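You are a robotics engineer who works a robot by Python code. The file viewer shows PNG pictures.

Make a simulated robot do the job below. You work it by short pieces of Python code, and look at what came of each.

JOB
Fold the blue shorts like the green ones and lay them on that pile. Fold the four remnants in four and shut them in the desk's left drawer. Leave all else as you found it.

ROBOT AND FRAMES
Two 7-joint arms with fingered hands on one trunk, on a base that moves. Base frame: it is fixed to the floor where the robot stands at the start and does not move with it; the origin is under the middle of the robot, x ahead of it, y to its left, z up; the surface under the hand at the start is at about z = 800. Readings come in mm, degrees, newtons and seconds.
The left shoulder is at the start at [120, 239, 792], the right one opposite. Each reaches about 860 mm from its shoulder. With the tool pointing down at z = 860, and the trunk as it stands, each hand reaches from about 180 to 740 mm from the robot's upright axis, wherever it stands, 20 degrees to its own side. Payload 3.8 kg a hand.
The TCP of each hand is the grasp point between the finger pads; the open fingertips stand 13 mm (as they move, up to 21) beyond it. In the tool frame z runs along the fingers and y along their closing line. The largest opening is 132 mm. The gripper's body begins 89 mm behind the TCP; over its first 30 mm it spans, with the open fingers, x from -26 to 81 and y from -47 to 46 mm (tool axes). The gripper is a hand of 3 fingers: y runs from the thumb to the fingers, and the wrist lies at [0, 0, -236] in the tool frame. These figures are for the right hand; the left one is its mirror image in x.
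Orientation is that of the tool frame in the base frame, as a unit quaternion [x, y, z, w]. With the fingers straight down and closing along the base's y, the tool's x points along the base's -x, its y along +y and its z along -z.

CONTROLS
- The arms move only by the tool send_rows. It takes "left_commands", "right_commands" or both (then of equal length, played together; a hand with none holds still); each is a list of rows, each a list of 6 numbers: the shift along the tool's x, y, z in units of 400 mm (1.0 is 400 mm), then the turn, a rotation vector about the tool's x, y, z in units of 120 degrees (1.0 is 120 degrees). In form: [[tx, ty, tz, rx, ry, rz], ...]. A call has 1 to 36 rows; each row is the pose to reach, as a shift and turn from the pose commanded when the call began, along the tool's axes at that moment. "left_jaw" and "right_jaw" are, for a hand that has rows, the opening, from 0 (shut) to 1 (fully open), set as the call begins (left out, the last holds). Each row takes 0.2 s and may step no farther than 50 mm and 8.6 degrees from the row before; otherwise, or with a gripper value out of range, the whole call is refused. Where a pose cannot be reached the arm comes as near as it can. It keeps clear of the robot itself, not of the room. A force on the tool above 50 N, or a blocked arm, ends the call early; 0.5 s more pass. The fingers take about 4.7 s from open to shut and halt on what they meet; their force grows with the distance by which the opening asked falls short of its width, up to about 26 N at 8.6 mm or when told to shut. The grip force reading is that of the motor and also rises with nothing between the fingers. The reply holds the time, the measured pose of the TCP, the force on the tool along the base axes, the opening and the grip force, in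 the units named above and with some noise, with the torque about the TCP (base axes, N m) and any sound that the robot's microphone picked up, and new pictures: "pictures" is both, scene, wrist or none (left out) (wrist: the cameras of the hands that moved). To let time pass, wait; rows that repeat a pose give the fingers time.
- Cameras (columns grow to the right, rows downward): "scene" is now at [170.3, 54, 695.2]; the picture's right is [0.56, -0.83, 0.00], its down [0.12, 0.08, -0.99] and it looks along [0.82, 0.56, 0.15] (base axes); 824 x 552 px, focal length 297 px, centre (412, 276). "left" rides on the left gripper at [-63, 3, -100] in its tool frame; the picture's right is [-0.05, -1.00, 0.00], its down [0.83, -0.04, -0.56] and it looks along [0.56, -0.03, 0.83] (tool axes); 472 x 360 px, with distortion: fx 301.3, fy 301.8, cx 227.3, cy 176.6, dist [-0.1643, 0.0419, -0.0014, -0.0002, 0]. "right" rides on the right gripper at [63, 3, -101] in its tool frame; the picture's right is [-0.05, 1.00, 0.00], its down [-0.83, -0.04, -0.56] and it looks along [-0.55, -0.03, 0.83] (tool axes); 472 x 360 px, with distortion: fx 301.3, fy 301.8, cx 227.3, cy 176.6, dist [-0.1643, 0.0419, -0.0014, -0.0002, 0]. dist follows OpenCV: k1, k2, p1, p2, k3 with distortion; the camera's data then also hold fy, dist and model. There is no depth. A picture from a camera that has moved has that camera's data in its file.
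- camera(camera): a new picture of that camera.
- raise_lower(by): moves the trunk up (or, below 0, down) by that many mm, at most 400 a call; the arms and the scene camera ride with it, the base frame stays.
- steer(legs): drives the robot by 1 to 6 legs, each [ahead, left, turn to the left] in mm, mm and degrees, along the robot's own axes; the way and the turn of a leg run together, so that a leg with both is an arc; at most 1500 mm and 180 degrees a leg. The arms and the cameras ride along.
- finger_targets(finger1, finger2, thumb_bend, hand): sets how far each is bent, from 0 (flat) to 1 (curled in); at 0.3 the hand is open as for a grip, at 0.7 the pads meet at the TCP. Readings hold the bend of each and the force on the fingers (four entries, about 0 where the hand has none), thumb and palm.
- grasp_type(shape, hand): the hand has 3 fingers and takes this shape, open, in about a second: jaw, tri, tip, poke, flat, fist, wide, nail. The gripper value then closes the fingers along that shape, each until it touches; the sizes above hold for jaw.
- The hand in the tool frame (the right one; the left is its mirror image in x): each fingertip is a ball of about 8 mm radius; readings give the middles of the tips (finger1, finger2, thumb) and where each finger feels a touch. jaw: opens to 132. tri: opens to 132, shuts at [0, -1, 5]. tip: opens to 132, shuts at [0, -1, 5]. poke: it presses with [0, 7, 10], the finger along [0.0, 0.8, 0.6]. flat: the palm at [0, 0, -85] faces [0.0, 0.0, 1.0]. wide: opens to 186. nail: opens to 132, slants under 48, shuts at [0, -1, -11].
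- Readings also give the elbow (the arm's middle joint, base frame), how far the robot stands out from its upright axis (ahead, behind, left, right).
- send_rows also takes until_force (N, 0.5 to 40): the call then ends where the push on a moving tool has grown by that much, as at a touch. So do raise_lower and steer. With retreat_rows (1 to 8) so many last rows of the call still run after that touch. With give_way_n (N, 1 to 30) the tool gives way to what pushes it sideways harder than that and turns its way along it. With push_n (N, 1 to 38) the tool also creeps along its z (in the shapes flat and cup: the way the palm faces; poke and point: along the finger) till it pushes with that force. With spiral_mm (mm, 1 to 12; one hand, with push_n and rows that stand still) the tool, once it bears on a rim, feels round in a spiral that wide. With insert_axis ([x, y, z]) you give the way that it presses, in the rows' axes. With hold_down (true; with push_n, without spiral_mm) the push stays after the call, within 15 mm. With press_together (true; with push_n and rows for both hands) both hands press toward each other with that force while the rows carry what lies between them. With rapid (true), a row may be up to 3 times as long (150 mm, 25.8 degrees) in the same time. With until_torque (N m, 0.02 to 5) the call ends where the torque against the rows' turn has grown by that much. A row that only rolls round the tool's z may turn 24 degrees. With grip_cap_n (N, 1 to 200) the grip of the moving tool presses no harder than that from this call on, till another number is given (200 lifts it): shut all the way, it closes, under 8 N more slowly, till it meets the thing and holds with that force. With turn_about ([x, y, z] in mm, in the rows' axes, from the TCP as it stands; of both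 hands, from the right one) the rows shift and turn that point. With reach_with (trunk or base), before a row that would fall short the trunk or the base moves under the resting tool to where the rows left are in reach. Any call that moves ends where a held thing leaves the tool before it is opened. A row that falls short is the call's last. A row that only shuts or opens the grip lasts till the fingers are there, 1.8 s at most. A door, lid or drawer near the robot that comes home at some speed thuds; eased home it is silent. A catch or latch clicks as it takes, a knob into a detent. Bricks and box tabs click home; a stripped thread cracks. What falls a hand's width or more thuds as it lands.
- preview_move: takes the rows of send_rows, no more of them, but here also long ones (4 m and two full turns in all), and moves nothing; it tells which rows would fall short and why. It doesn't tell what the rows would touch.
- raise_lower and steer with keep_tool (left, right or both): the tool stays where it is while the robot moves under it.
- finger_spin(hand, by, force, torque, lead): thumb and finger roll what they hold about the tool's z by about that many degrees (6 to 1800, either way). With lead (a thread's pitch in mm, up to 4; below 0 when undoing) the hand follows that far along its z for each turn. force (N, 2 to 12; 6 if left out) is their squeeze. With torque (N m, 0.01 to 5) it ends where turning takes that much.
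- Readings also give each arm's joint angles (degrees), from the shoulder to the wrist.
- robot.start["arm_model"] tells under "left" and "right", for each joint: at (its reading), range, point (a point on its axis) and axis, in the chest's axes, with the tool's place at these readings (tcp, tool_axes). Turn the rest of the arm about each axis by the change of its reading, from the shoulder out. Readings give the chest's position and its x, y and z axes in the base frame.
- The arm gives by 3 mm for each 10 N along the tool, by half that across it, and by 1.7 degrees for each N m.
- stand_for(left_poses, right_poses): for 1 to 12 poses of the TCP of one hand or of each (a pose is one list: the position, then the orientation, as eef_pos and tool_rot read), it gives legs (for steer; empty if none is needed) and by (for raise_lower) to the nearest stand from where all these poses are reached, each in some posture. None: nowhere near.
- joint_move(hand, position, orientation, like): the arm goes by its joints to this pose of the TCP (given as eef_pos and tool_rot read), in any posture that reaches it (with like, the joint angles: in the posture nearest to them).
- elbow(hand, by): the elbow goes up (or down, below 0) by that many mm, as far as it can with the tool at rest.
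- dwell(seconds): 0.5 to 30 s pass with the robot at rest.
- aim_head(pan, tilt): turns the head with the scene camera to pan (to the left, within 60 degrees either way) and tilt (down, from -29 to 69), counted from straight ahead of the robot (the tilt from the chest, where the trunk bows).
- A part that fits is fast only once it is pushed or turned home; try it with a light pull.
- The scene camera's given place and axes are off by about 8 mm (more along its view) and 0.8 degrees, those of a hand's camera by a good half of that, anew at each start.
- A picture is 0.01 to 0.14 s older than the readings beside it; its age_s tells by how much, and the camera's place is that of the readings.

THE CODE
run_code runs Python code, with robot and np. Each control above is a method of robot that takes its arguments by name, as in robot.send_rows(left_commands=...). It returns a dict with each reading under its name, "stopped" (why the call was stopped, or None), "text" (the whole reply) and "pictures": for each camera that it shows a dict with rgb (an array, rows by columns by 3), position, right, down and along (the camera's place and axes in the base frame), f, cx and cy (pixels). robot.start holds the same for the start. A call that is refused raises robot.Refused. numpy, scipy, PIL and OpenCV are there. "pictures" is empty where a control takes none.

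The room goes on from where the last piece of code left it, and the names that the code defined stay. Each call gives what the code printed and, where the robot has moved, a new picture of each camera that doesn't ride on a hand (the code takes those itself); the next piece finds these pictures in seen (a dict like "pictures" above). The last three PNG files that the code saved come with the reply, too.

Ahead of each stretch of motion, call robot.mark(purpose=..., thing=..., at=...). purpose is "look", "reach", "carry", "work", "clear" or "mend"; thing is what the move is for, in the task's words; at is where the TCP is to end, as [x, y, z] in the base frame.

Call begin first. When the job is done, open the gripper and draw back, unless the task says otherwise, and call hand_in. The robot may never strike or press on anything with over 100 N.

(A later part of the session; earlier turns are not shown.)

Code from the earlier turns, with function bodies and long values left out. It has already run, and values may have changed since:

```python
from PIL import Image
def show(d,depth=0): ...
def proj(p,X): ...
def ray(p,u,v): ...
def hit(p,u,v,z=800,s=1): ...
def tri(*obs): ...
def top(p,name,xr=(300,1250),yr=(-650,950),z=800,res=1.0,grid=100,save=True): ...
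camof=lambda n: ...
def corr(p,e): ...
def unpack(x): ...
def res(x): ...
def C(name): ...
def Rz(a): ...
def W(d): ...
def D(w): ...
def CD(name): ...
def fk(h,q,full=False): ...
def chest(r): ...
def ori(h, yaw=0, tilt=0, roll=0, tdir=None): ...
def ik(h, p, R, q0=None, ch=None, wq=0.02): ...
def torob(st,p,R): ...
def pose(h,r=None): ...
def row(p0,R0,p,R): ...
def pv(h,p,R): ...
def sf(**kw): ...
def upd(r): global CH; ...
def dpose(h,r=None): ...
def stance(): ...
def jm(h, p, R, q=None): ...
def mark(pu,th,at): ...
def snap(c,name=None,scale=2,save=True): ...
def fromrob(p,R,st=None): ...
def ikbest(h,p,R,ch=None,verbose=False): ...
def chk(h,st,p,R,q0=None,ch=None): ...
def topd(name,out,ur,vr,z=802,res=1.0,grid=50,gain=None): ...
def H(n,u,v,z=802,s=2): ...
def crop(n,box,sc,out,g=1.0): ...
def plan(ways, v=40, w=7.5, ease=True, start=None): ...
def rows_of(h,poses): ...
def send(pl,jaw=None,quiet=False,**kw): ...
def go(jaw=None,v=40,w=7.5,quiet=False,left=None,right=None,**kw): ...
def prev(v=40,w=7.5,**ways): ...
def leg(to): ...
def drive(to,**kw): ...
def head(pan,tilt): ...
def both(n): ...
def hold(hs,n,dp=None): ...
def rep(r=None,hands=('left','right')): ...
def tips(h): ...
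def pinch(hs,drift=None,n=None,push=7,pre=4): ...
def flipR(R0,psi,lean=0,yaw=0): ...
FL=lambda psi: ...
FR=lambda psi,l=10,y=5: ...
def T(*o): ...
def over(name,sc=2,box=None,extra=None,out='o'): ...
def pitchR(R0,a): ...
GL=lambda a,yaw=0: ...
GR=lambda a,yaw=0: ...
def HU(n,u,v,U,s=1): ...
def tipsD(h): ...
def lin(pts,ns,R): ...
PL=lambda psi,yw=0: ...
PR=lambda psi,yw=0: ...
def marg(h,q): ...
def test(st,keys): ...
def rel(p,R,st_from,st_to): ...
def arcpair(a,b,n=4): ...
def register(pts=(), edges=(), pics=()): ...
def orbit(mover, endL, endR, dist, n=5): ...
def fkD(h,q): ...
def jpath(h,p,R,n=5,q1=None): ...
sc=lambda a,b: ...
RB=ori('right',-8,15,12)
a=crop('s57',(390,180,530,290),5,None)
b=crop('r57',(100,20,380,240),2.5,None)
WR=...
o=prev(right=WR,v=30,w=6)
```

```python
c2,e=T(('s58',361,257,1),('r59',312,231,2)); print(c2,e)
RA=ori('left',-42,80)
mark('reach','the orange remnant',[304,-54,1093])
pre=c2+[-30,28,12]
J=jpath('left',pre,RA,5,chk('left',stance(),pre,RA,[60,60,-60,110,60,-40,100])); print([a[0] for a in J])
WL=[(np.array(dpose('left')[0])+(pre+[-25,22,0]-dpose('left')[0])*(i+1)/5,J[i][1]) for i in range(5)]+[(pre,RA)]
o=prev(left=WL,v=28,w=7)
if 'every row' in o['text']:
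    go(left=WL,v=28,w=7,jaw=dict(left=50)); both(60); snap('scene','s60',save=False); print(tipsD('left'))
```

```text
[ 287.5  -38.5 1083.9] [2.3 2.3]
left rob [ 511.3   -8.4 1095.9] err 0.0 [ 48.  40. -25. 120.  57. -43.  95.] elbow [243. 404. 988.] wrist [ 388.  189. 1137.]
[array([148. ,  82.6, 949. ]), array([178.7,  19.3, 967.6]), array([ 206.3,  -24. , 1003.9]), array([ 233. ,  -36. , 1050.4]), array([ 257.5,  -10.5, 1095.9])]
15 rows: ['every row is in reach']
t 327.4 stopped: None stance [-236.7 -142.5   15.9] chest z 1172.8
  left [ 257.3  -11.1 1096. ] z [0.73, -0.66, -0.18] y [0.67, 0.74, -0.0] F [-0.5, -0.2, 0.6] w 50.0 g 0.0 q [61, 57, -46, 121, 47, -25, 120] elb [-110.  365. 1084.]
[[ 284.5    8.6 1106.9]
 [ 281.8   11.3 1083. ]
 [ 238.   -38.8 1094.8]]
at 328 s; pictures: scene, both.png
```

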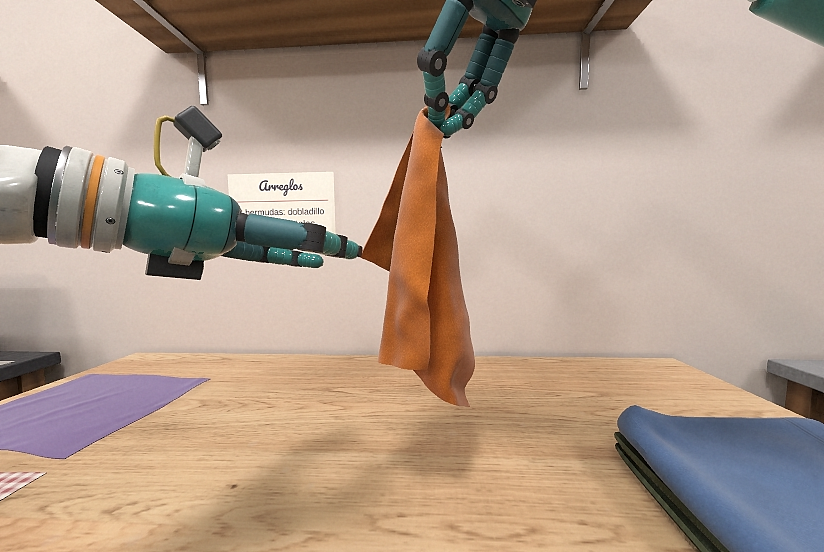

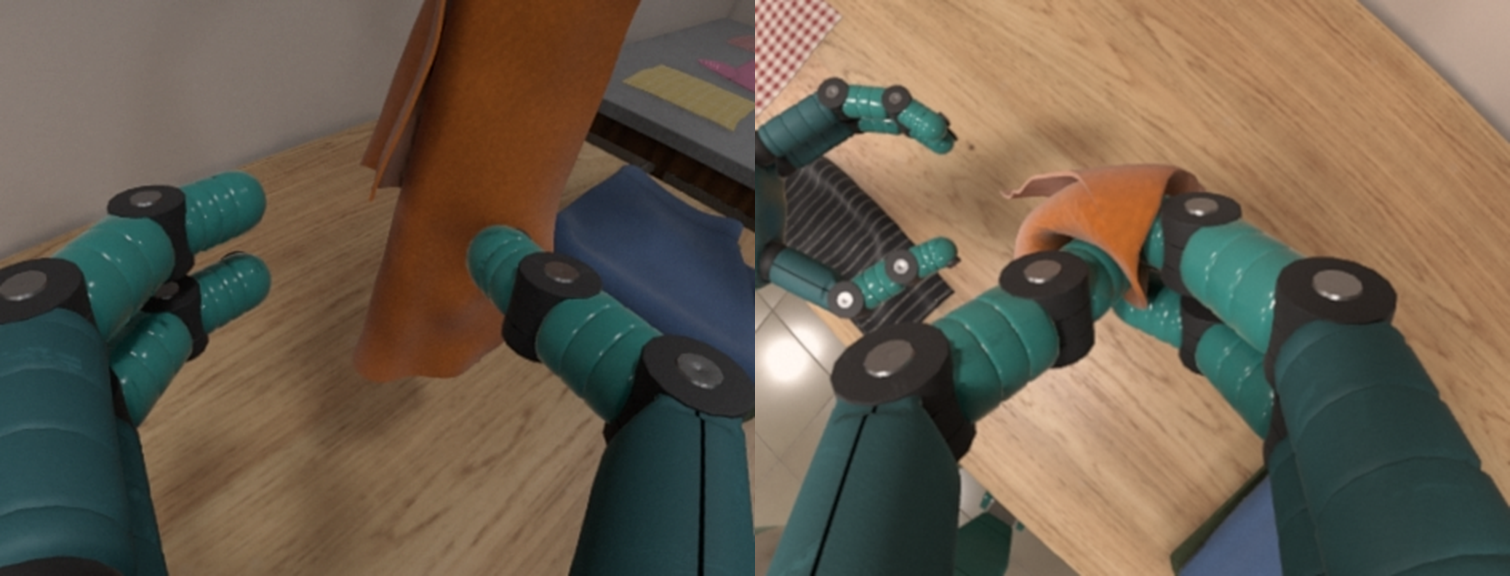

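```python
print(T(('l60',372,199,1.6),('r60',1003-755,195,1.6)),T(('l60',362,164,1.6),('r60',1075-755,172,1.6)))
p0=dpose('left')[0]; tgt=np.array([302,-50,1092.])
send(dict(left=lin([p0,tgt,tgt],[4,8],RA)),jaw=dict(left=0)); print(tips('left')); both(61)
```

```text
(array([ 285. ,  -42.4, 1083.1]), array([2.3, 2.3])) (array([ 319.6,  -64.1, 1073.3]), array([1.4, 1.4]))
t 331.3 stopped: None stance [-236.6 -142.5   15.9] chest z 1172.8
  left [ 302.3  -49.8 1091.5] z [0.73, -0.66, -0.17] y [0.67, 0.74, -0.0] F [-0.3, -0.3, 0.6] w 0.0 g 26.1 q [66, 47, -50, 111, 44, -26, 120] elb [ -64.  328. 1075.]
('gap 8.1', [0.71, 0.71, 0.7])
at 332 s; pictures: scene, both.png
```

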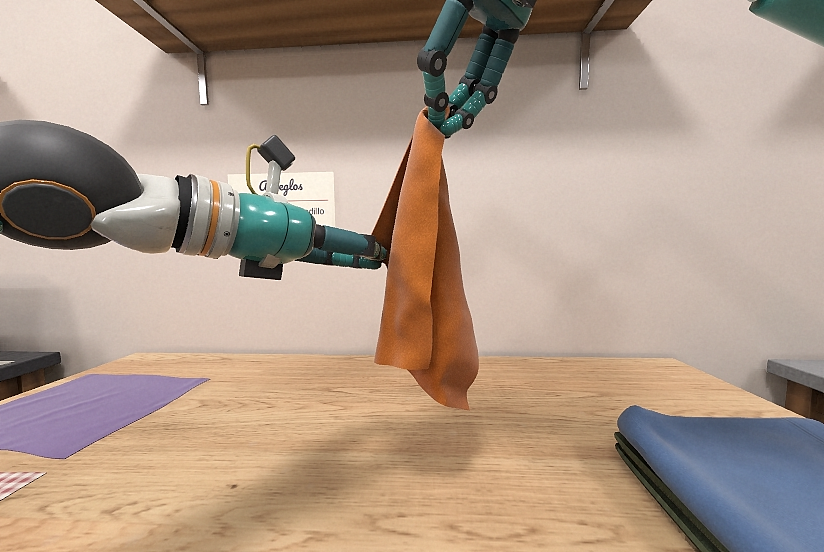

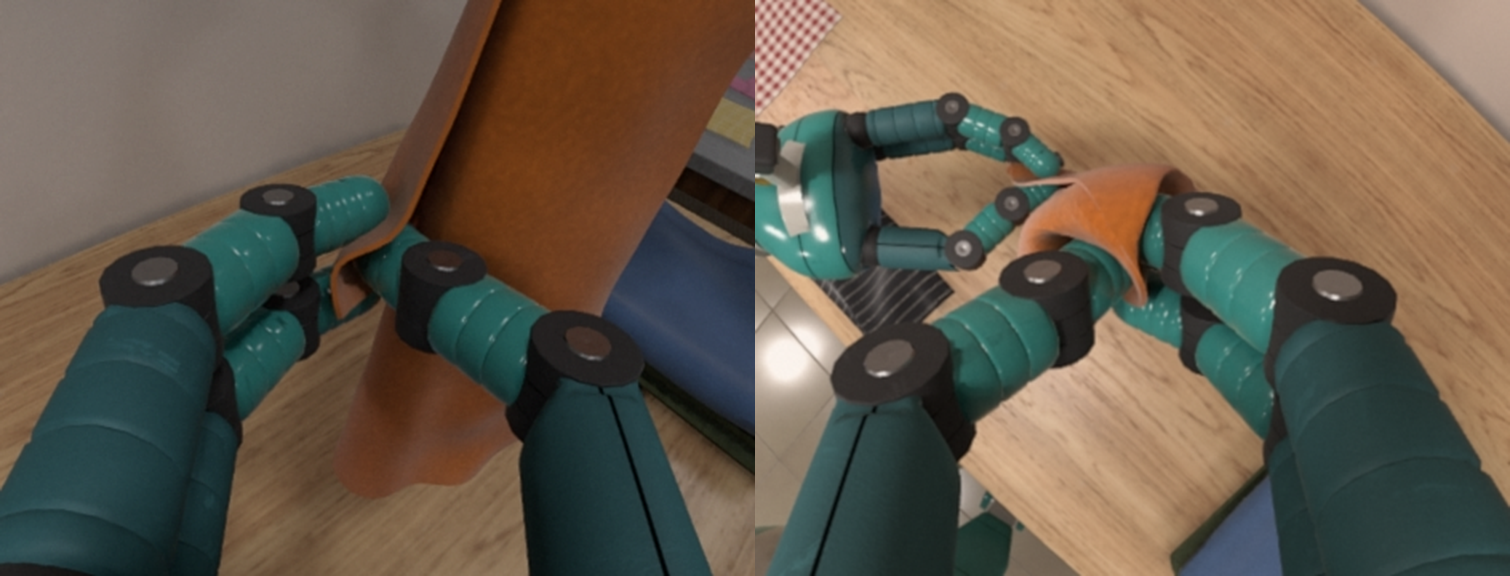

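```python
ST=(-320,-140,0)
a=rel([190,-58,1160],flipR(GL(25),22),ST,stance()); b=rel([190,-222,1160],flipR(GR(20),8),ST,stance())
WL,WR=orbit('left',a,b,4,8)
J=jpath('left',*WL[-1],8); WL=[(x[0],y[1]) for x,y in zip(WL,J)]
o=prev(left=WL,right=WR,v=22,w=6)
if 'every row' in o['text']:
    mark('work','the orange remnant',a[0]); go(left=WL,right=WR,v=22,w=6); print(tips('left'),tips('right'))
    drive(ST); head(0,12); both(62); snap('scene','s62',save=False)
```

```text
left rob [ 510.   82. 1160.] err 0.1 [ 87.  51. -34. 107.  80. -96.  74.] elbow [ 323.  394. 1190.] wrist [ 410.  162. 1359.]
13 rows: ['every row is in reach']
t 337.4 stopped: None stance [-236.6 -142.5   15.9] chest z 1171.7
  left [ 231.7   75.9 1161.1] z [0.5, -0.21, -0.84] y [0.83, 0.39, 0.39] F [0.1, -0.3, 0.3] w 0.0 g 26.6 q [103, 63, -58, 107, 92, -78, 75] elb [ -70.  343. 1271.]
  right [ 276.5  -81.9 1160.2] z [0.36, -0.03, -0.93] y [0.89, 0.3, 0.34] F [-0.5, -0.8, -0.8] w 0.0 g 25.6 q [116, 47, -69, 93, 90, -102, 68] elb [ 165. -364. 1312.]
('gap 6.2', [0.72, 0.72, 0.7]) ('gap 6.2', [0.73, 0.71, 0.7])
t 339.1 stopped: None stance [-324.  -139.     0.9] chest z 1171.8
  left [ 186.6  -49.2 1161.5] z [0.43, -0.33, -0.84] y [0.9, 0.17, 0.39] F [-0.1, 0.0, 0.2] w 0.0 g 26.1 q [103, 63, -58, 107, 92, -78, 75] elb [ -36.  287. 1271.]
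  right [ 188.8 -213.  1160.6] z [0.34, -0.12, -0.93] y [0.94, 0.06, 0.34] F [-0.5, -0.5, -0.9] w 0.0 g 25.8 q [116, 47, -69, 93, 90, -102, 69] elb [   9. -457. 1312.]
at 342 s; pictures: scene, both.png
```

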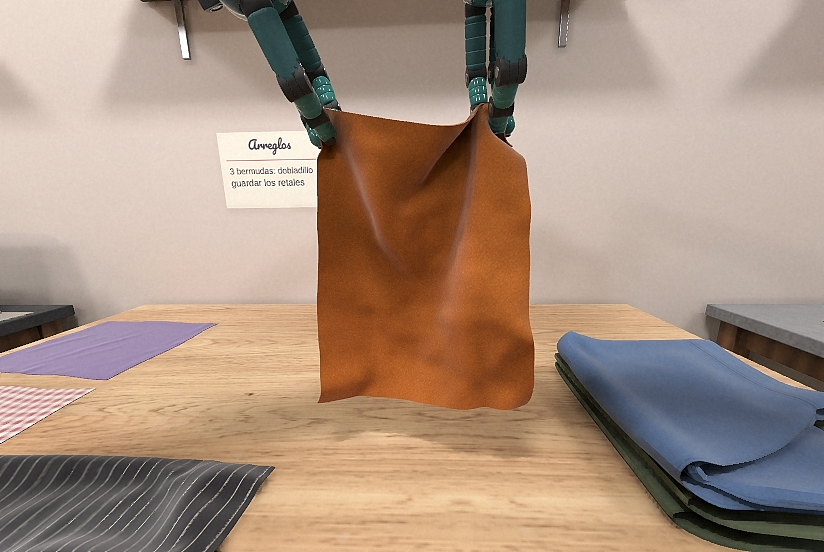

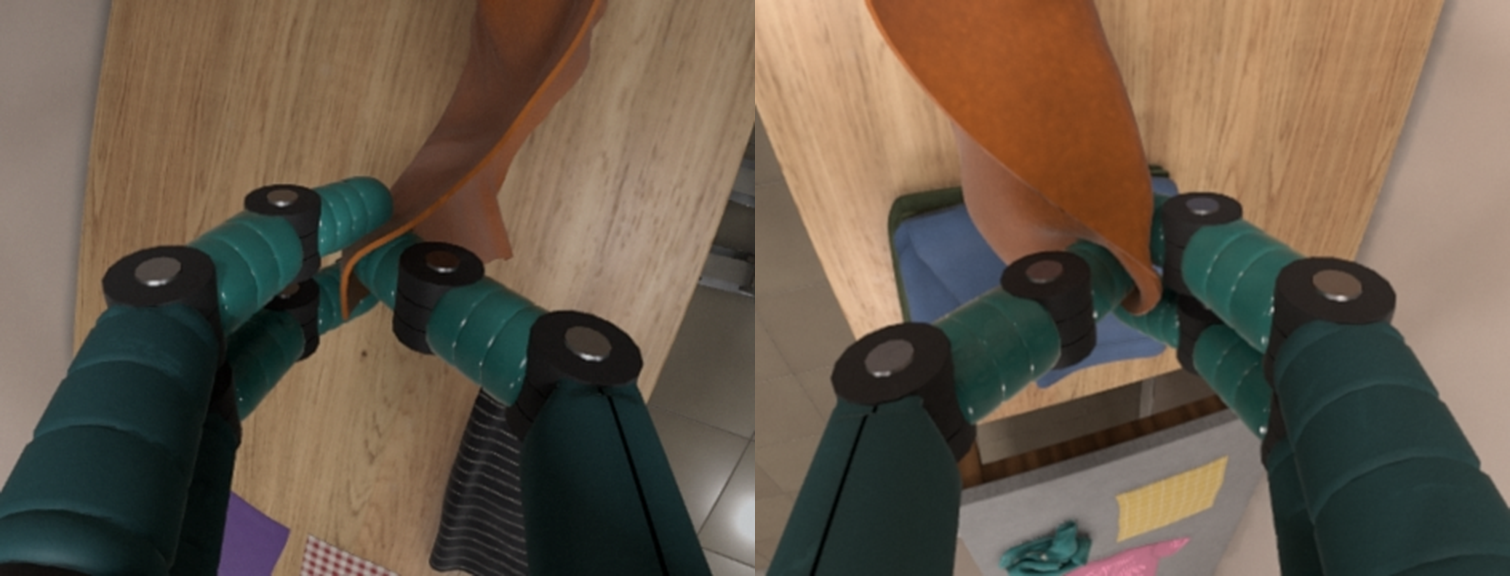

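```python
print('bottom',T(('s62',319,403,1),('l62',511,258,1.6)),[HU('s62',515,410,U) for U in(170,190,210)])
vl=-45; vr=-222
path=[(300,1130,35,32),(335,1095,38,36),(300,1050,38,36),(190,935,38,36),(75,826,38,38)]
WL=[([u,vl,z],flipR(GL(a),22 if z>900 else 14)) for u,z,a,b in path]; WR=[([u,vr,z],flipR(GR(b),8)) for u,z,a,b in path]
o=prev(left=WL,right=WR,v=20,w=6)
```

```text
bottom (array([169.1, -21.2, 870.8]), array([0.6, 0.6])) [array([ 170. , -240.1,  862.4]), array([ 190. , -247.1,  847.6]), array([ 210. , -254.2,  832.8])]
29 rows: ['every row is in reach']
at 342 s; pictures: scene
```

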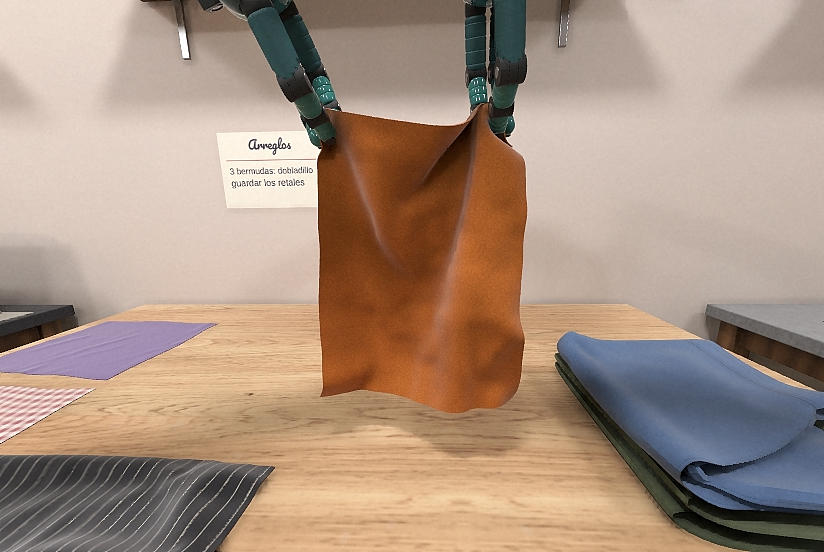

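```python
path=[(300,1135,35,32),(348,1100,38,36),(305,1060,38,36),(185,942,38,36),(64,826,38,38)]
WL=[([u,vl,z],flipR(GL(a),22 if z>900 else 14)) for u,z,a,b in path]; WR=[([u,vr,z],flipR(GR(b),8)) for u,z,a,b in path]
mark('carry','the orange remnant',[64,vl,826])
go(left=WL,right=WR,v=20,w=6)
mark('clear','the orange remnant',[20,vl,900])
send(hold(['left','right'],4,dict(left=[-3,0,7],right=[-3,0,7])),jaw=dict(left=24,right=24),quiet=True)
go(left=[([22,vl+10,842],flipR(GL(30),12)),([20,vl+50,910],GL(12))],right=[([22,vr-5,842],flipR(GR(30),4)),([20,vr-40,910],GR(12))],v=18,w=6)
head(0,35); snap('scene','s63',save=False); topd('s63','t',(-20,420),(-400,100),z=803,res=.6);
```

```text
t 348.5 stopped: None stance [-324.2 -139.     0.9] chest z 1171.6
  left [ 64.5 -45.8 825.8] z [0.61, -0.19, -0.77] y [0.79, 0.15, 0.6] F [0.1, -0.1, 0.4] w 0.0 g 26.3 q [62, 52, -83, 136, 14, -80, 109] elb [ -61.  295. 1053.]
  right [  63.8 -221.6  826.7] z [0.62, -0.11, -0.78] y [0.79, 0.08, 0.61] F [-1.1, -1.0, -0.4] w 0.0 g 25.9 q [82, 36, -98, 130, 30, -100, 115] elb [  22. -461. 1099.]
t 352.0 stopped: None stance [-324.2 -139.     0.9] chest z 1171.2
  left [ 20.    5.5 910.5] z [0.21, 0.0, -0.98] y [0.98, -0.0, 0.21] F [0.1, 0.2, 0.2] w 24.8 g 0.1 q [81, 60, -71, 138, 71, -88, 95] elb [ -36.  303. 1160.]
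  right [  20.  -262.   910.3] z [0.21, 0.0, -0.98] y [0.98, 0.0, 0.21] F [-1.1, -0.5, -0.8] w 24.1 g 0.0 q [86, 59, -77, 138, 71, -85, 100] elb [ -12. -559. 1179.]
at 353 s; pictures: scene, t.png
```

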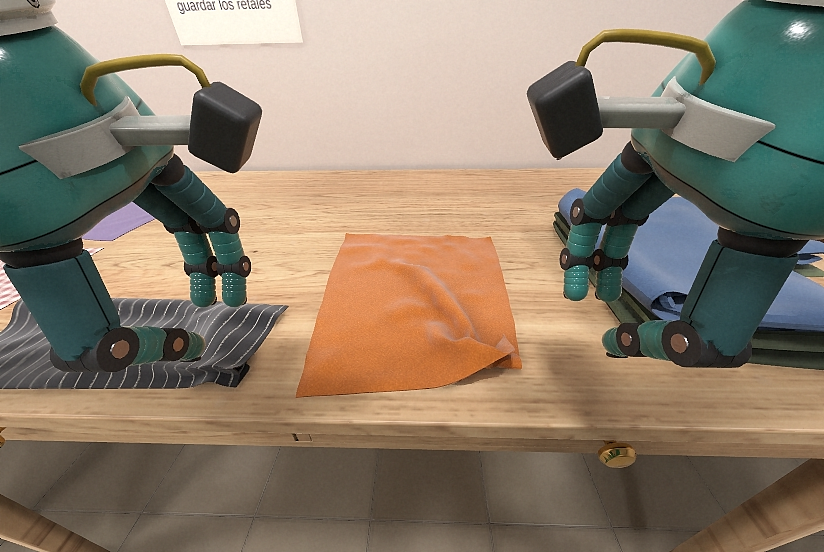

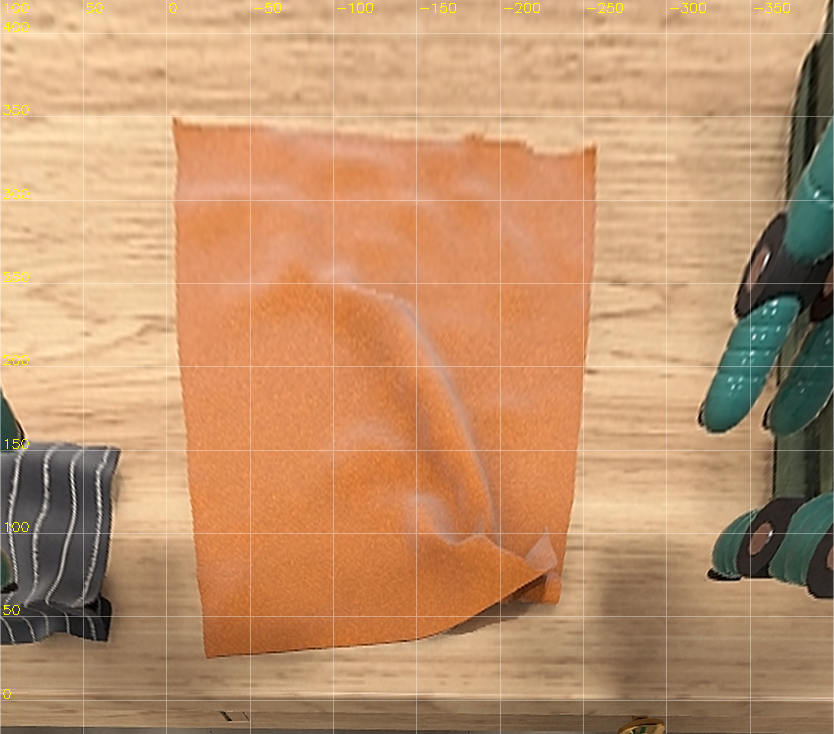

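```python
both(64); crop('s63',(410,290,550,400),7,'c');
```

```text
at 353 s; pictures: both.png, c.png
```

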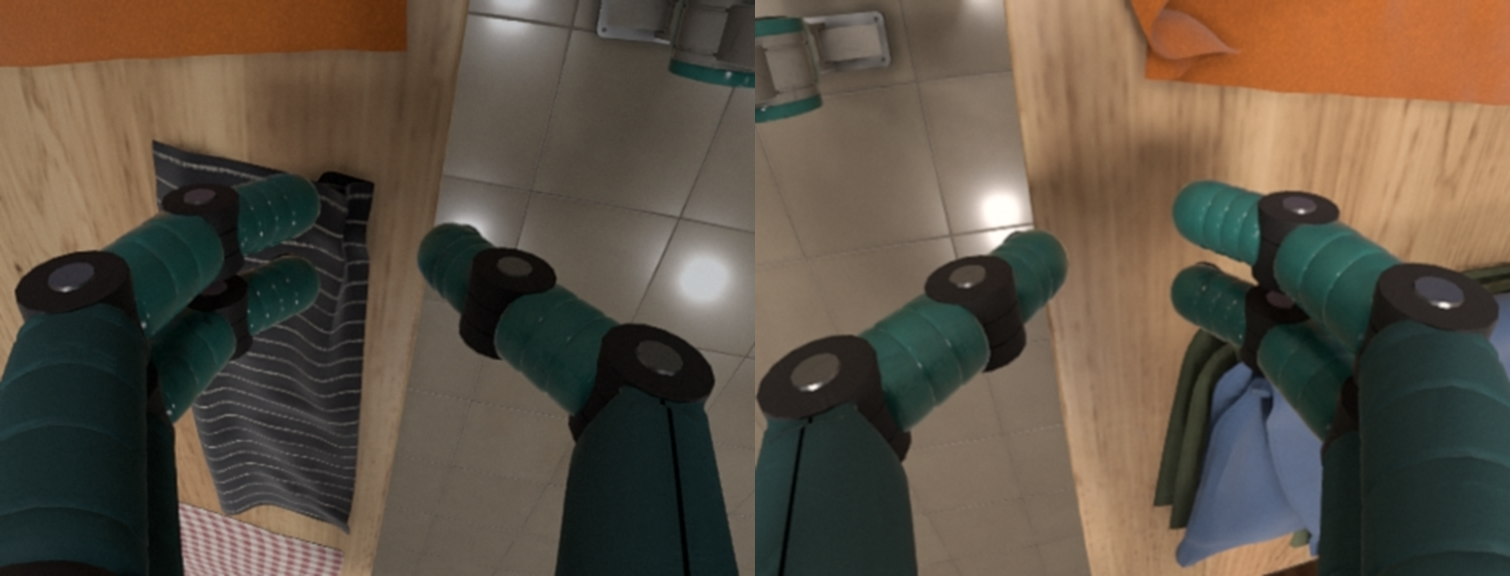

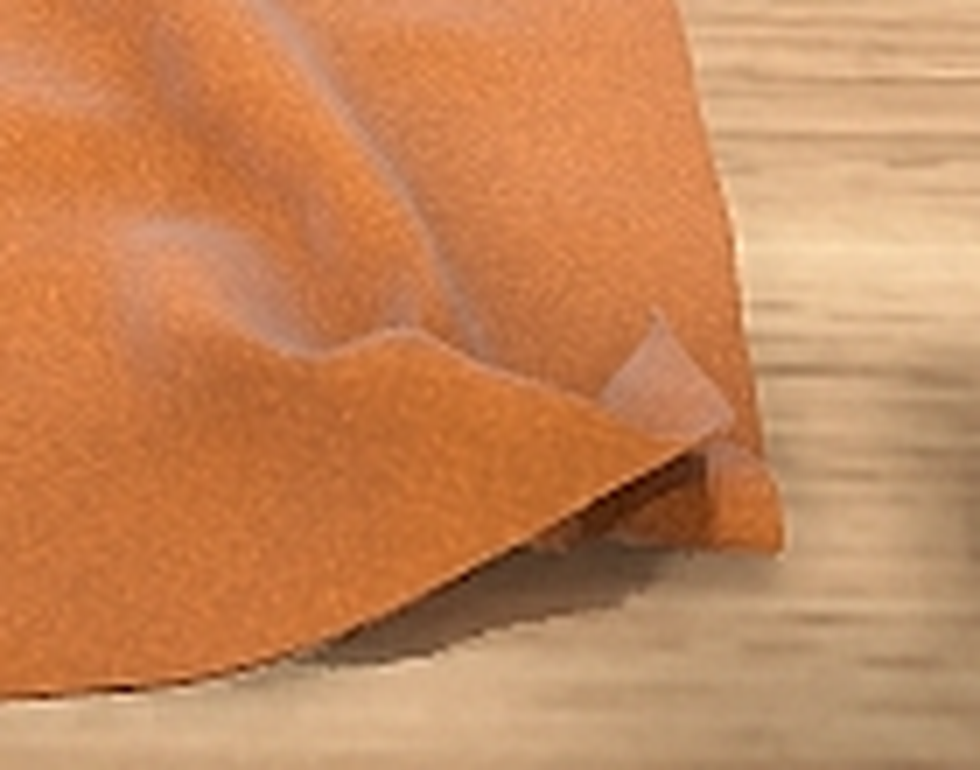

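```python
RB=ori('right',50); RA=GL(0)
mark('work','the orange remnant',[24,-266,815])
go(left=[([170,-30,880],RA),([222,-52,840],RA),([225,-55,817],RA)],right=[([100,-215,890],ori('right',65,0)),([135,-182,850],RB),([138,-180,824],RB)],v=24,quiet=True,jaw=dict(right=14))
send(hold(['left'],4),push_n=6)
go(right=[([132,-185,816],RB)],v=8,quiet=True)
pl=plan(dict(right=[([24,-268,816],RB)]),v=11); send(pl,push_n=1.5)
go(right=[([30,-275,850],RB),([70,-290,910],GR(0))],v=25,quiet=True)
snap('scene','s65',save=False); topd('s65','t',(-20,420),(-400,100),z=803,res=.6);
```

```text
t 357.3 stopped: None stance [-324.2 -139.     0.9] chest z 1171.6
  left [226.  -55.3 813.2] z [0.0, -0.0, -1.0] y [1.0, 0.0, 0.0] F [0.5, 1.2, 7.1] w 24.8 g 0.0 q [83, 31, -74, 67, 80, -80, 52] elb [  23.  158. 1105.]
t 362.1 stopped: None stance [-324.2 -139.     0.9] chest z 1171.9
  right [  25.1 -267.2  812.8] z [0.0, 0.0, -1.0] y [0.77, -0.64, -0.0] F [1.4, 0.9, 2.0] w 15.0 g 0.0 q [75, 54, -80, 123, 71, -79, 127] elb [ -20. -557. 1115.]
at 364 s; pictures: scene, t.png
```

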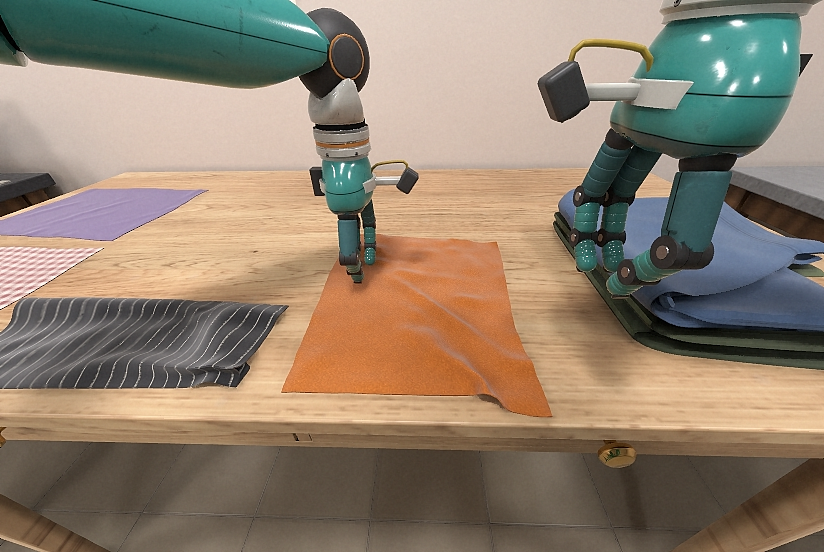

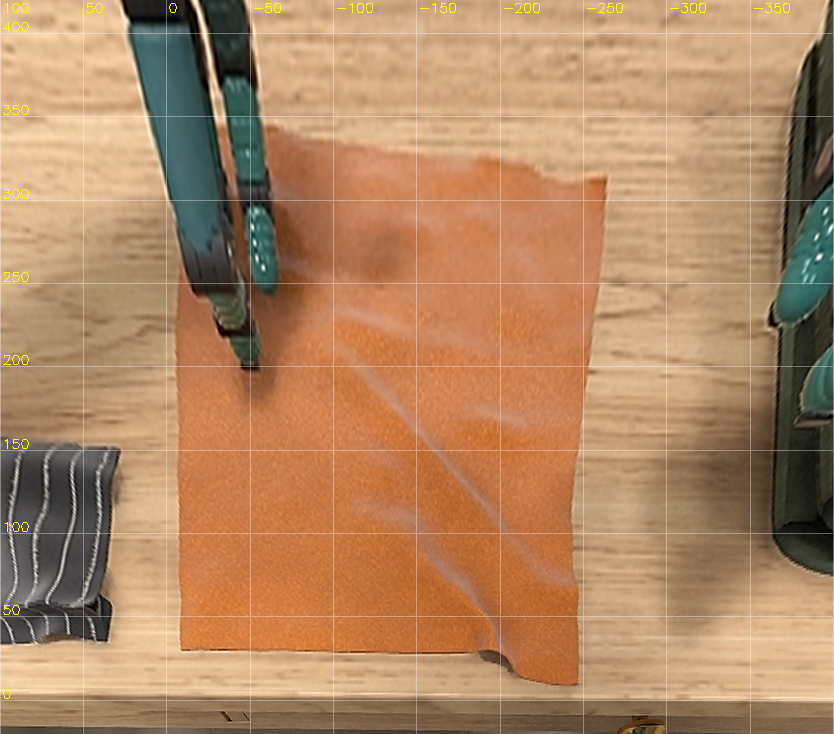

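```python
mark('reach','the orange remnant',[190,-32,815])
go(left=[([222,-50,850],GL(0)),([190,-32,862],GL(0))],right=[([140,-245,885],GR(0)),([162,-222,862],GR(0,-3))],v=16,jaw=dict(left=56,right=56),quiet=True)
both(66); snap('scene','s66',save=False)
```

```text
at 366 s; pictures: scene, both.png
```

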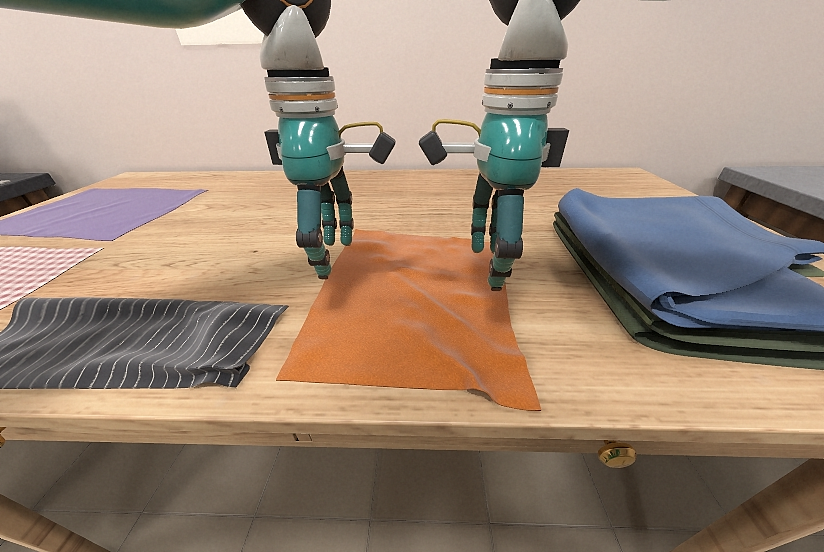

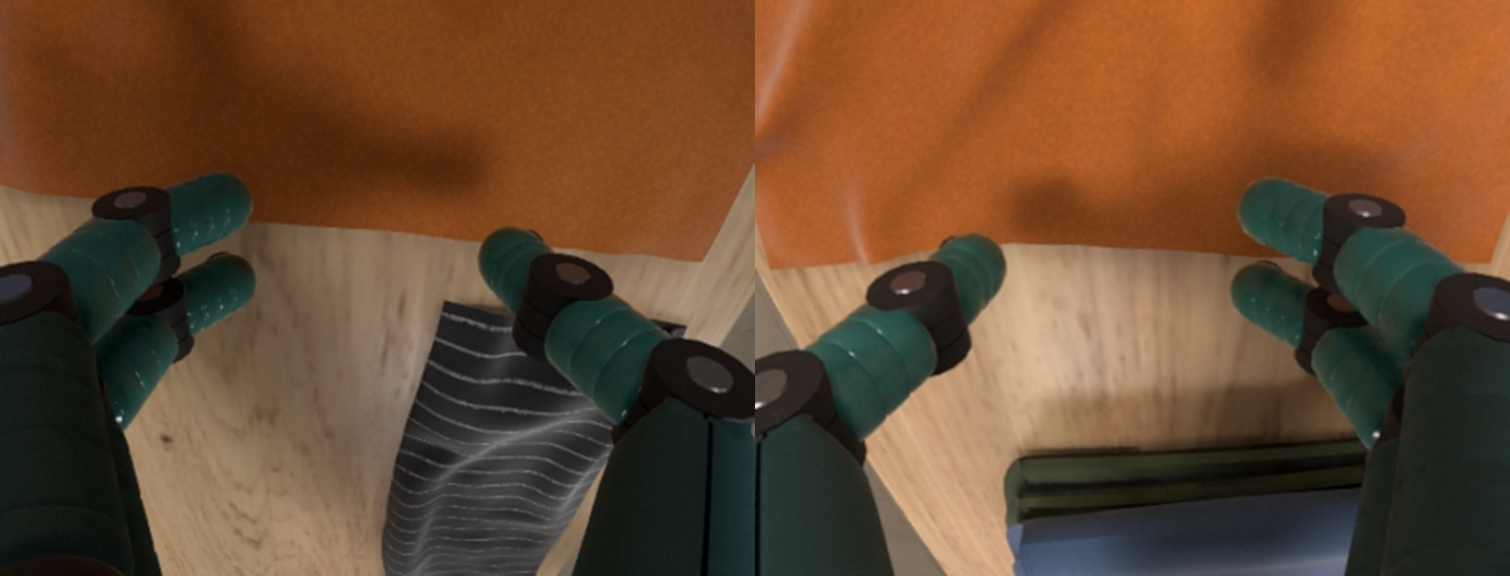

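```python
print('scene NL',H('s66',276,379,803,1),'NR',H('s66',541,410,803,1),'FL?',H('s66',355,230,803,1))
print('left NL',H('l66',703,262,803,1.6),'edge',H('l66',0,186,803,1.6),H('l66',370,229,803,1.6))
print('right NR',H('r66',771-755,269,803,1.6),'FR',H('r66',1495-755,264,803,1.6),'mid',H('r66',1130-755,247,803,1.6))
topd('s66','t',(-20,420),(-400,100),z=803,res=.6);
```

```text
scene NL [ 44.1   1.5 803. ] NR [  15.2 -239.   803. ] FL? [359.5 -18.4 803. ]
left NL [ 44.2   0.1 803. ] edge [331.3 -20.4 803. ] [187.4  -6.8 803. ]
right NR [  14.9 -240.8  803. ] FR [ 317.6 -269.1  803. ] mid [ 164.9 -246.8  803. ]
at 366 s; pictures: t.png
```

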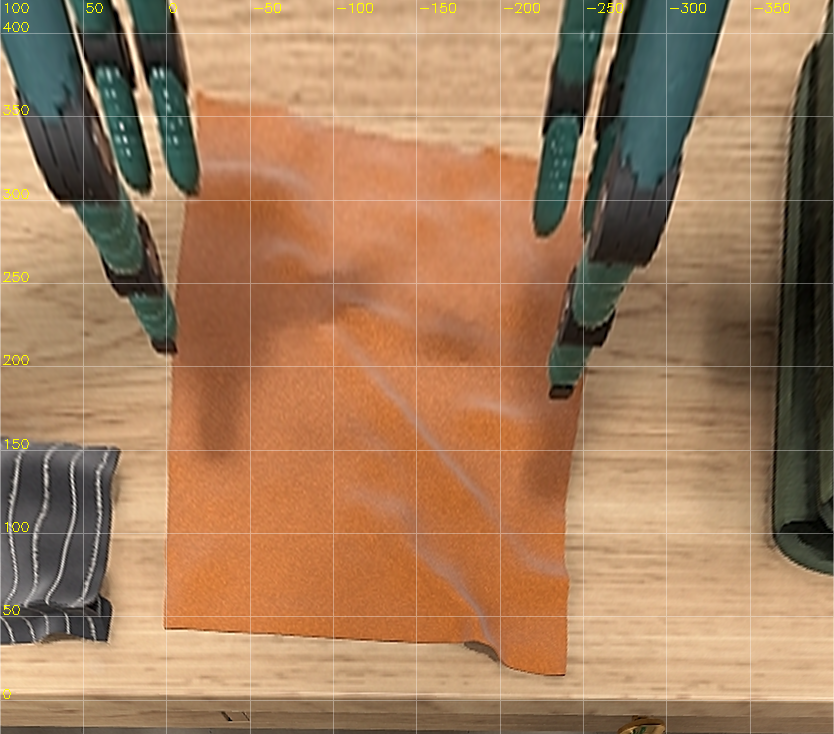

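```python
import inspect
print(dpose('left'), dpose('right'), stance())
snap('scene','s67',1.6,True)
both(67)
```

```text
(array([190. , -31.4, 859.2]), Rotation.from_matrix(array([[-0.,  1., -0.],
                            [ 1.,  0.,  0.],
                            [ 0., -0., -1.]]))) (array([ 162.2, -221.9,  860.6]), Rotation.from_matrix(array([[ 0.,  1., -0.],
                            [ 1., -0., -0.],
                            [-0., -0., -1.]]))) (np.float64(-324.2025545306485), np.float64(-138.9710494878893), np.float64(0.8913842661672238))
at 366 s; pictures: s67.png, both.png
```

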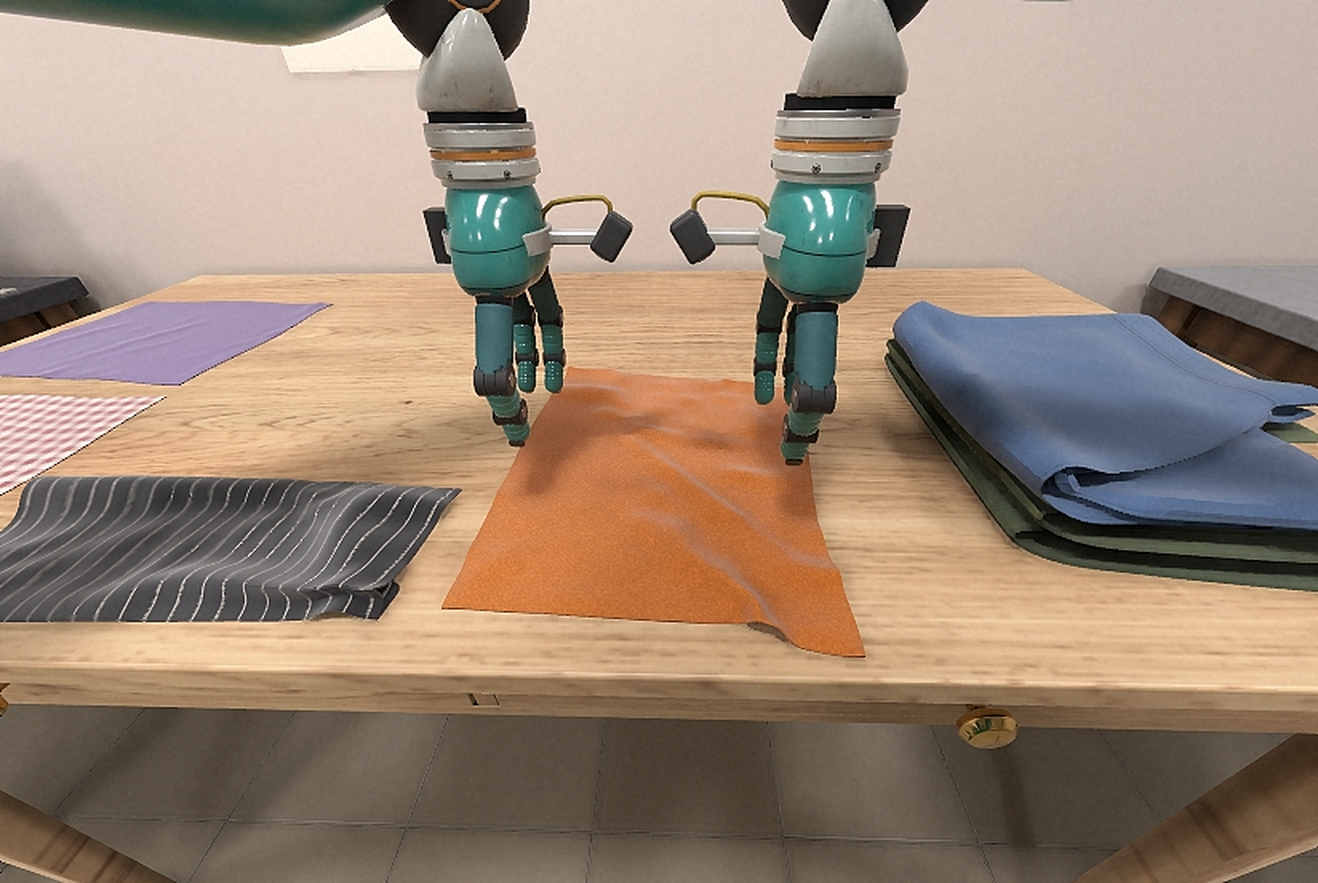

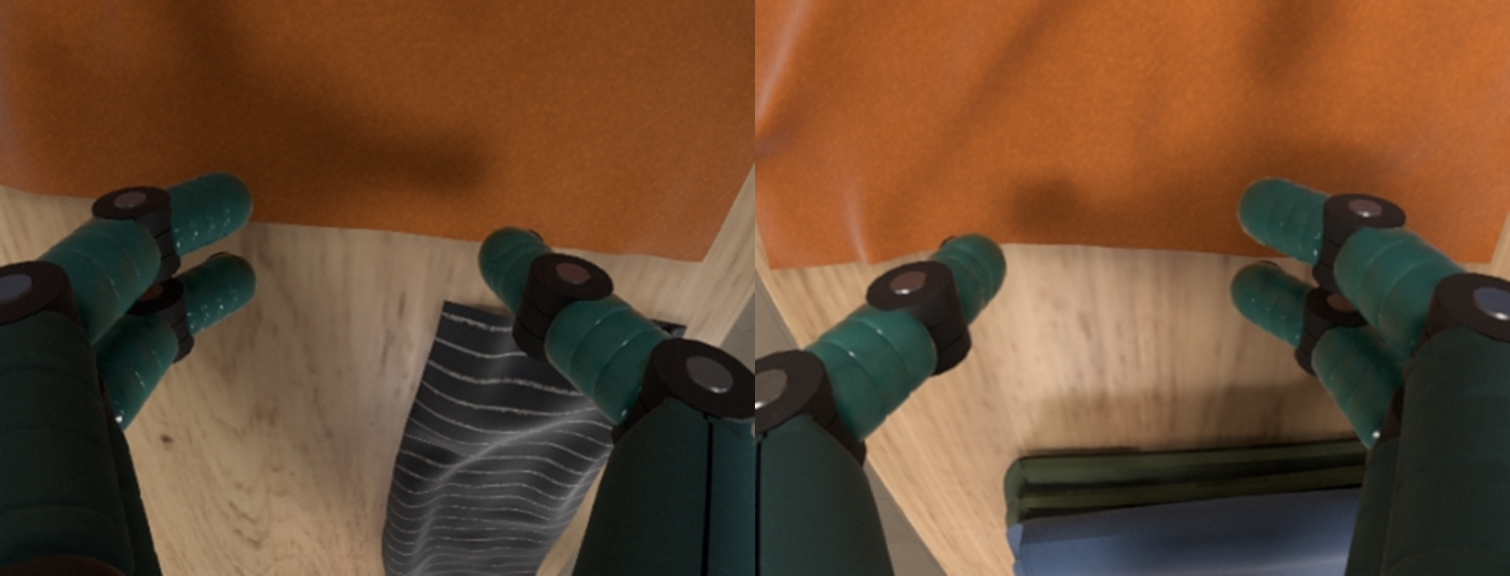

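```python
print('NL',H('l67',703,261,802,1.6),H('s67',443,607,802,1.6))
print('left edge',H('l67',0,186,802,1.6),H('l67',380,229,802,1.6))
print('NR',H('r67',15,268,802,1.6),H('s67',865,656,802,1.6))
print('FR',H('r67',738,262,802,1.6))
print('right edge',H('r67',380,246,802,1.6))
print('FL',H('s67',568,367,802,1.6))
topd('s67','t.png',(0,420),(-330,420),802,1.5)
```

```text
NL [ 43.5   0.2 802. ] [ 44.6   1.3 802. ]
left edge [332.1 -19.9 802. ] [183.6  -6.4 802. ]
NR [  13.6 -240.8  802. ] [  16. -239.  802.]
FR [ 317.1 -268.7  802. ]
right edge [ 166.8 -247.1  802. ]
FL [364.8 -17.  802. ]
at 366 s; pictures: t.png.png
```

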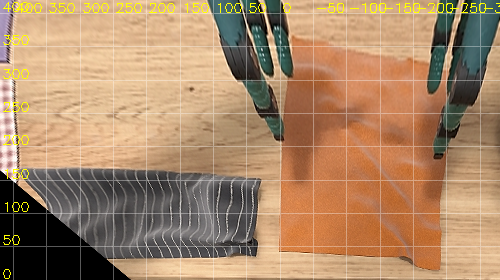

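```python
mark('reach','orange remnant',[200,-31,814])
r=go(left=[((200,-31,830),GL(0,-6)),((200,-31,815),GL(0,-6))],right=[((169,-224,830),GR(0,-6)),((169,-224,815),GR(0,-6))],v=25)
mark('work','orange remnant',[200,-31,812])
r=pinch(['left','right'],push=8)
snap('scene','s68',1.6,True); both(68)
```

```text
t 367.4 stopped: None stance [-324.2 -139.     0.9] chest z 1171.9
  left [199.4 -31.2 814.4] z [-0.01, -0.0, -1.0] y [0.99, -0.11, -0.01] F [-0.1, 0.5, 0.4] w 57.5 g 0.0 q [80, 37, -73, 77, 79, -81, 50] elb [  12.  196. 1104.]
  right [ 168.6 -224.2  815.2] z [0.01, 0.0, -1.0] y [0.99, -0.11, 0.01] F [-0.9, -0.1, -0.3] w 55.8 g 0.1 q [83, 40, -79, 87, 80, -77, 72] elb [  22. -477. 1121.]
pressed [(np.float64(813.7), [0.5, 1.6, 9.1]), (np.float64(812.1), [-1.7, -1.5, 10.7])]
t 374.4 stopped: None stance [-324.2 -139.     0.9] chest z 1172.0
  left [199.7 -31.5 814.5] z [0.0, -0.0, -1.0] y [0.99, -0.11, 0.0] F [-0.1, 1.1, 7.0] w 0.0 g 25.8 q [80, 37, -73, 77, 78, -81, 50] elb [  12.  196. 1103.]
  right [ 169.4 -223.5  811.8] z [0.01, 0.01, -1.0] y [0.99, -0.11, 0.01] F [-1.7, 0.6, 8.6] w 0.0 g 26.0 q [82, 40, -79, 87, 80, -77, 72] elb [  21. -475. 1118.]
[('gap 11.9', [0.71, 0.7, 0.7]), ('gap 10.3', [0.72, 0.72, 0.69])]
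at 376 s; pictures: scene, s68.png, both.png
```

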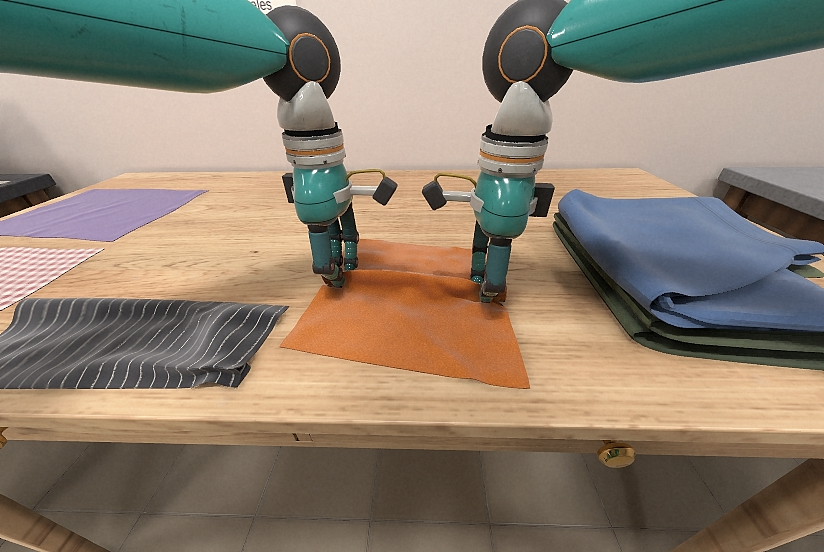

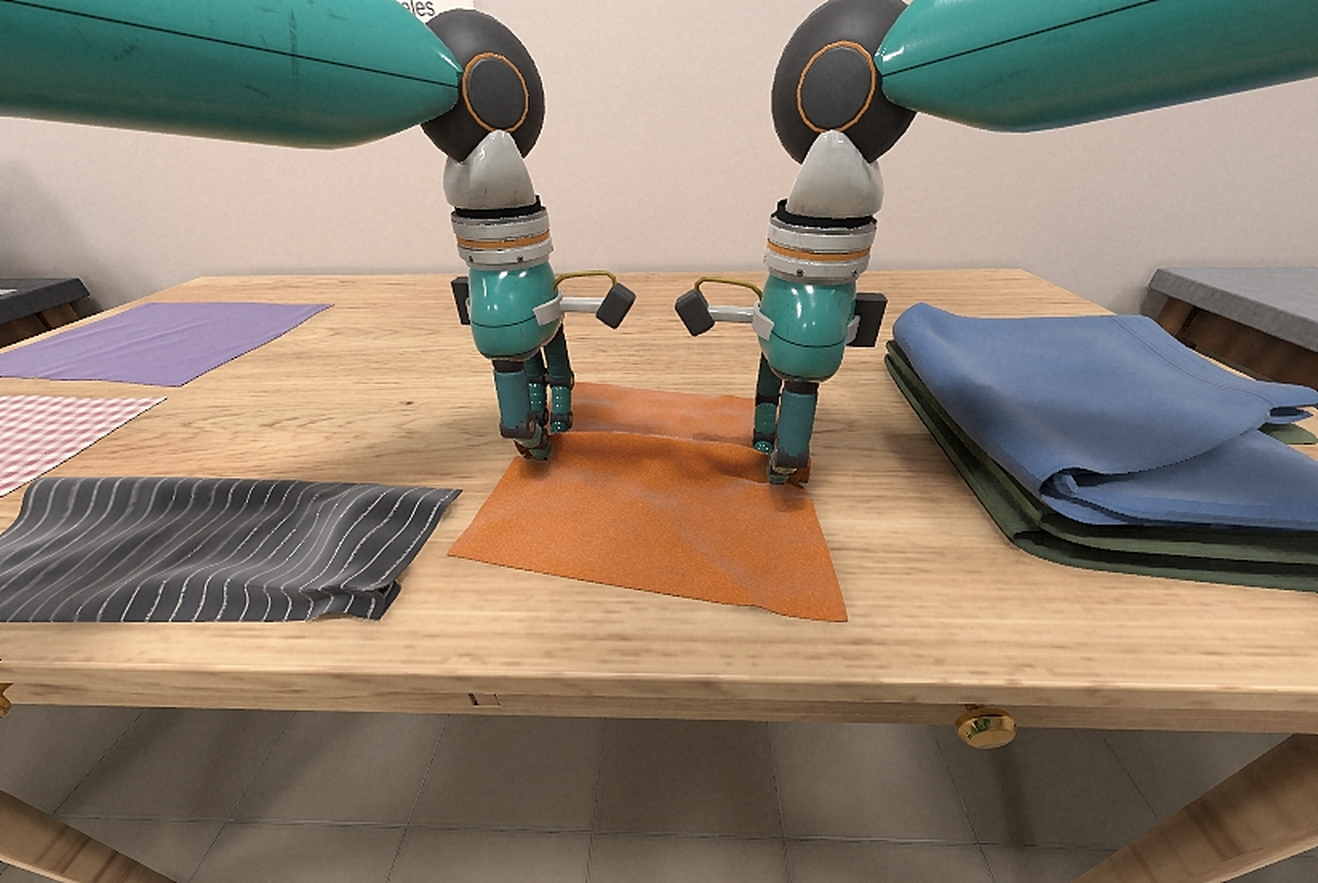

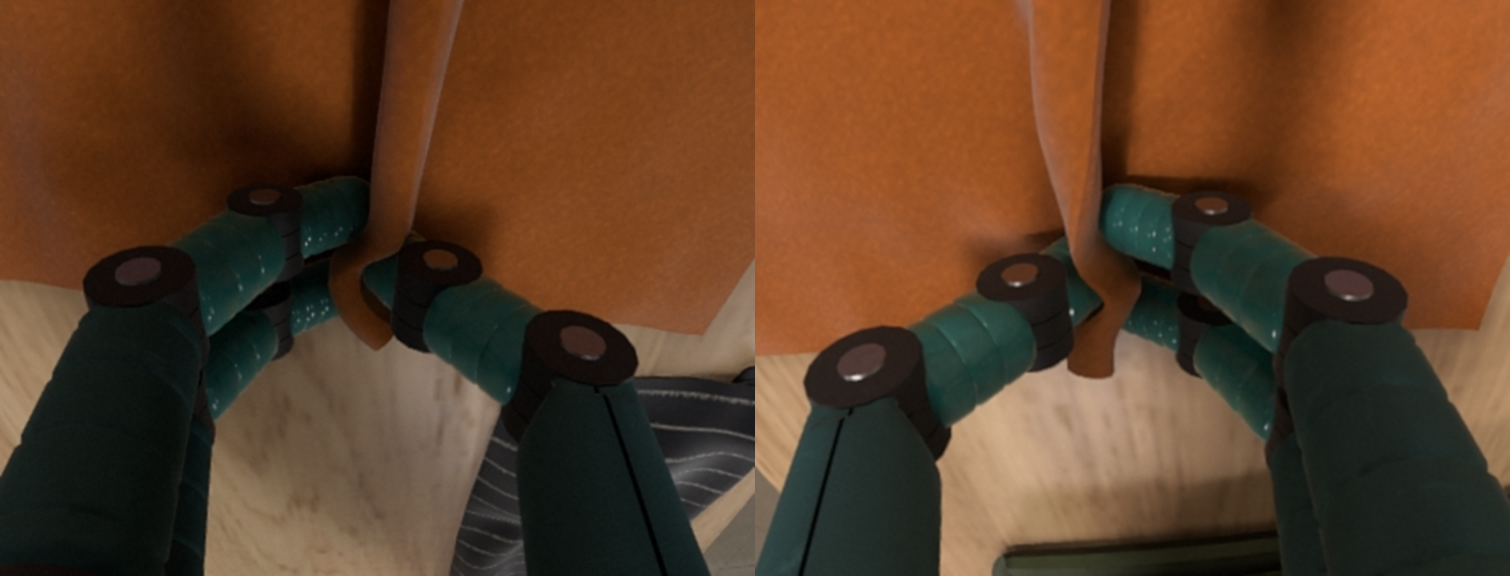

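```python
mark('work','orange remnant',[190,-28,985])
L=[((199,-31,850),GL(0,-6)),((190,-28,985),GL(0,0))]
R_=[((170,-224,850),GR(0,-6)),((190,-223,985),GR(0,0))]
o=prev(left=L,right=R_,v=28); print(o['text'][:200])
r=go(left=L,right=R_,v=28)
print(tips('left'),tips('right'))
snap('scene','s69',1.6,True); both(69)
```

```text
8 rows: ['every row is in reach']
every row is in reach
left fingertips at the last pose, as now bent (base frame): [[557.0, 93.0, 975.0], [564.0, 117.0, 975.0], [549.0, 107.0, 975.0]]
right fingertips at the last pose, as now bent (b
t 378.8 stopped: None stance [-324.2 -139.     0.9] chest z 1171.6
  left [191.  -27.4 980.1] z [-0.01, -0.0, -1.0] y [1.0, -0.0, -0.01] F [-0.1, 0.3, 0.2] w 0.0 g 26.4 q [92, 44, -65, 86, 90, -96, 60] elb [  17.  214. 1186.]
  right [ 189.8 -223.   980.3] z [-0.0, -0.0, -1.0] y [1.0, -0.0, -0.0] F [-0.6, -0.1, -0.6] w 0.0 g 26.3 q [96, 44, -71, 86, 93, -92, 63] elb [  29. -474. 1204.]
('gap 11.8', [0.71, 0.7, 0.7]) ('gap 10.3', [0.72, 0.72, 0.69])
at 380 s; pictures: scene, s69.png, both.png
```

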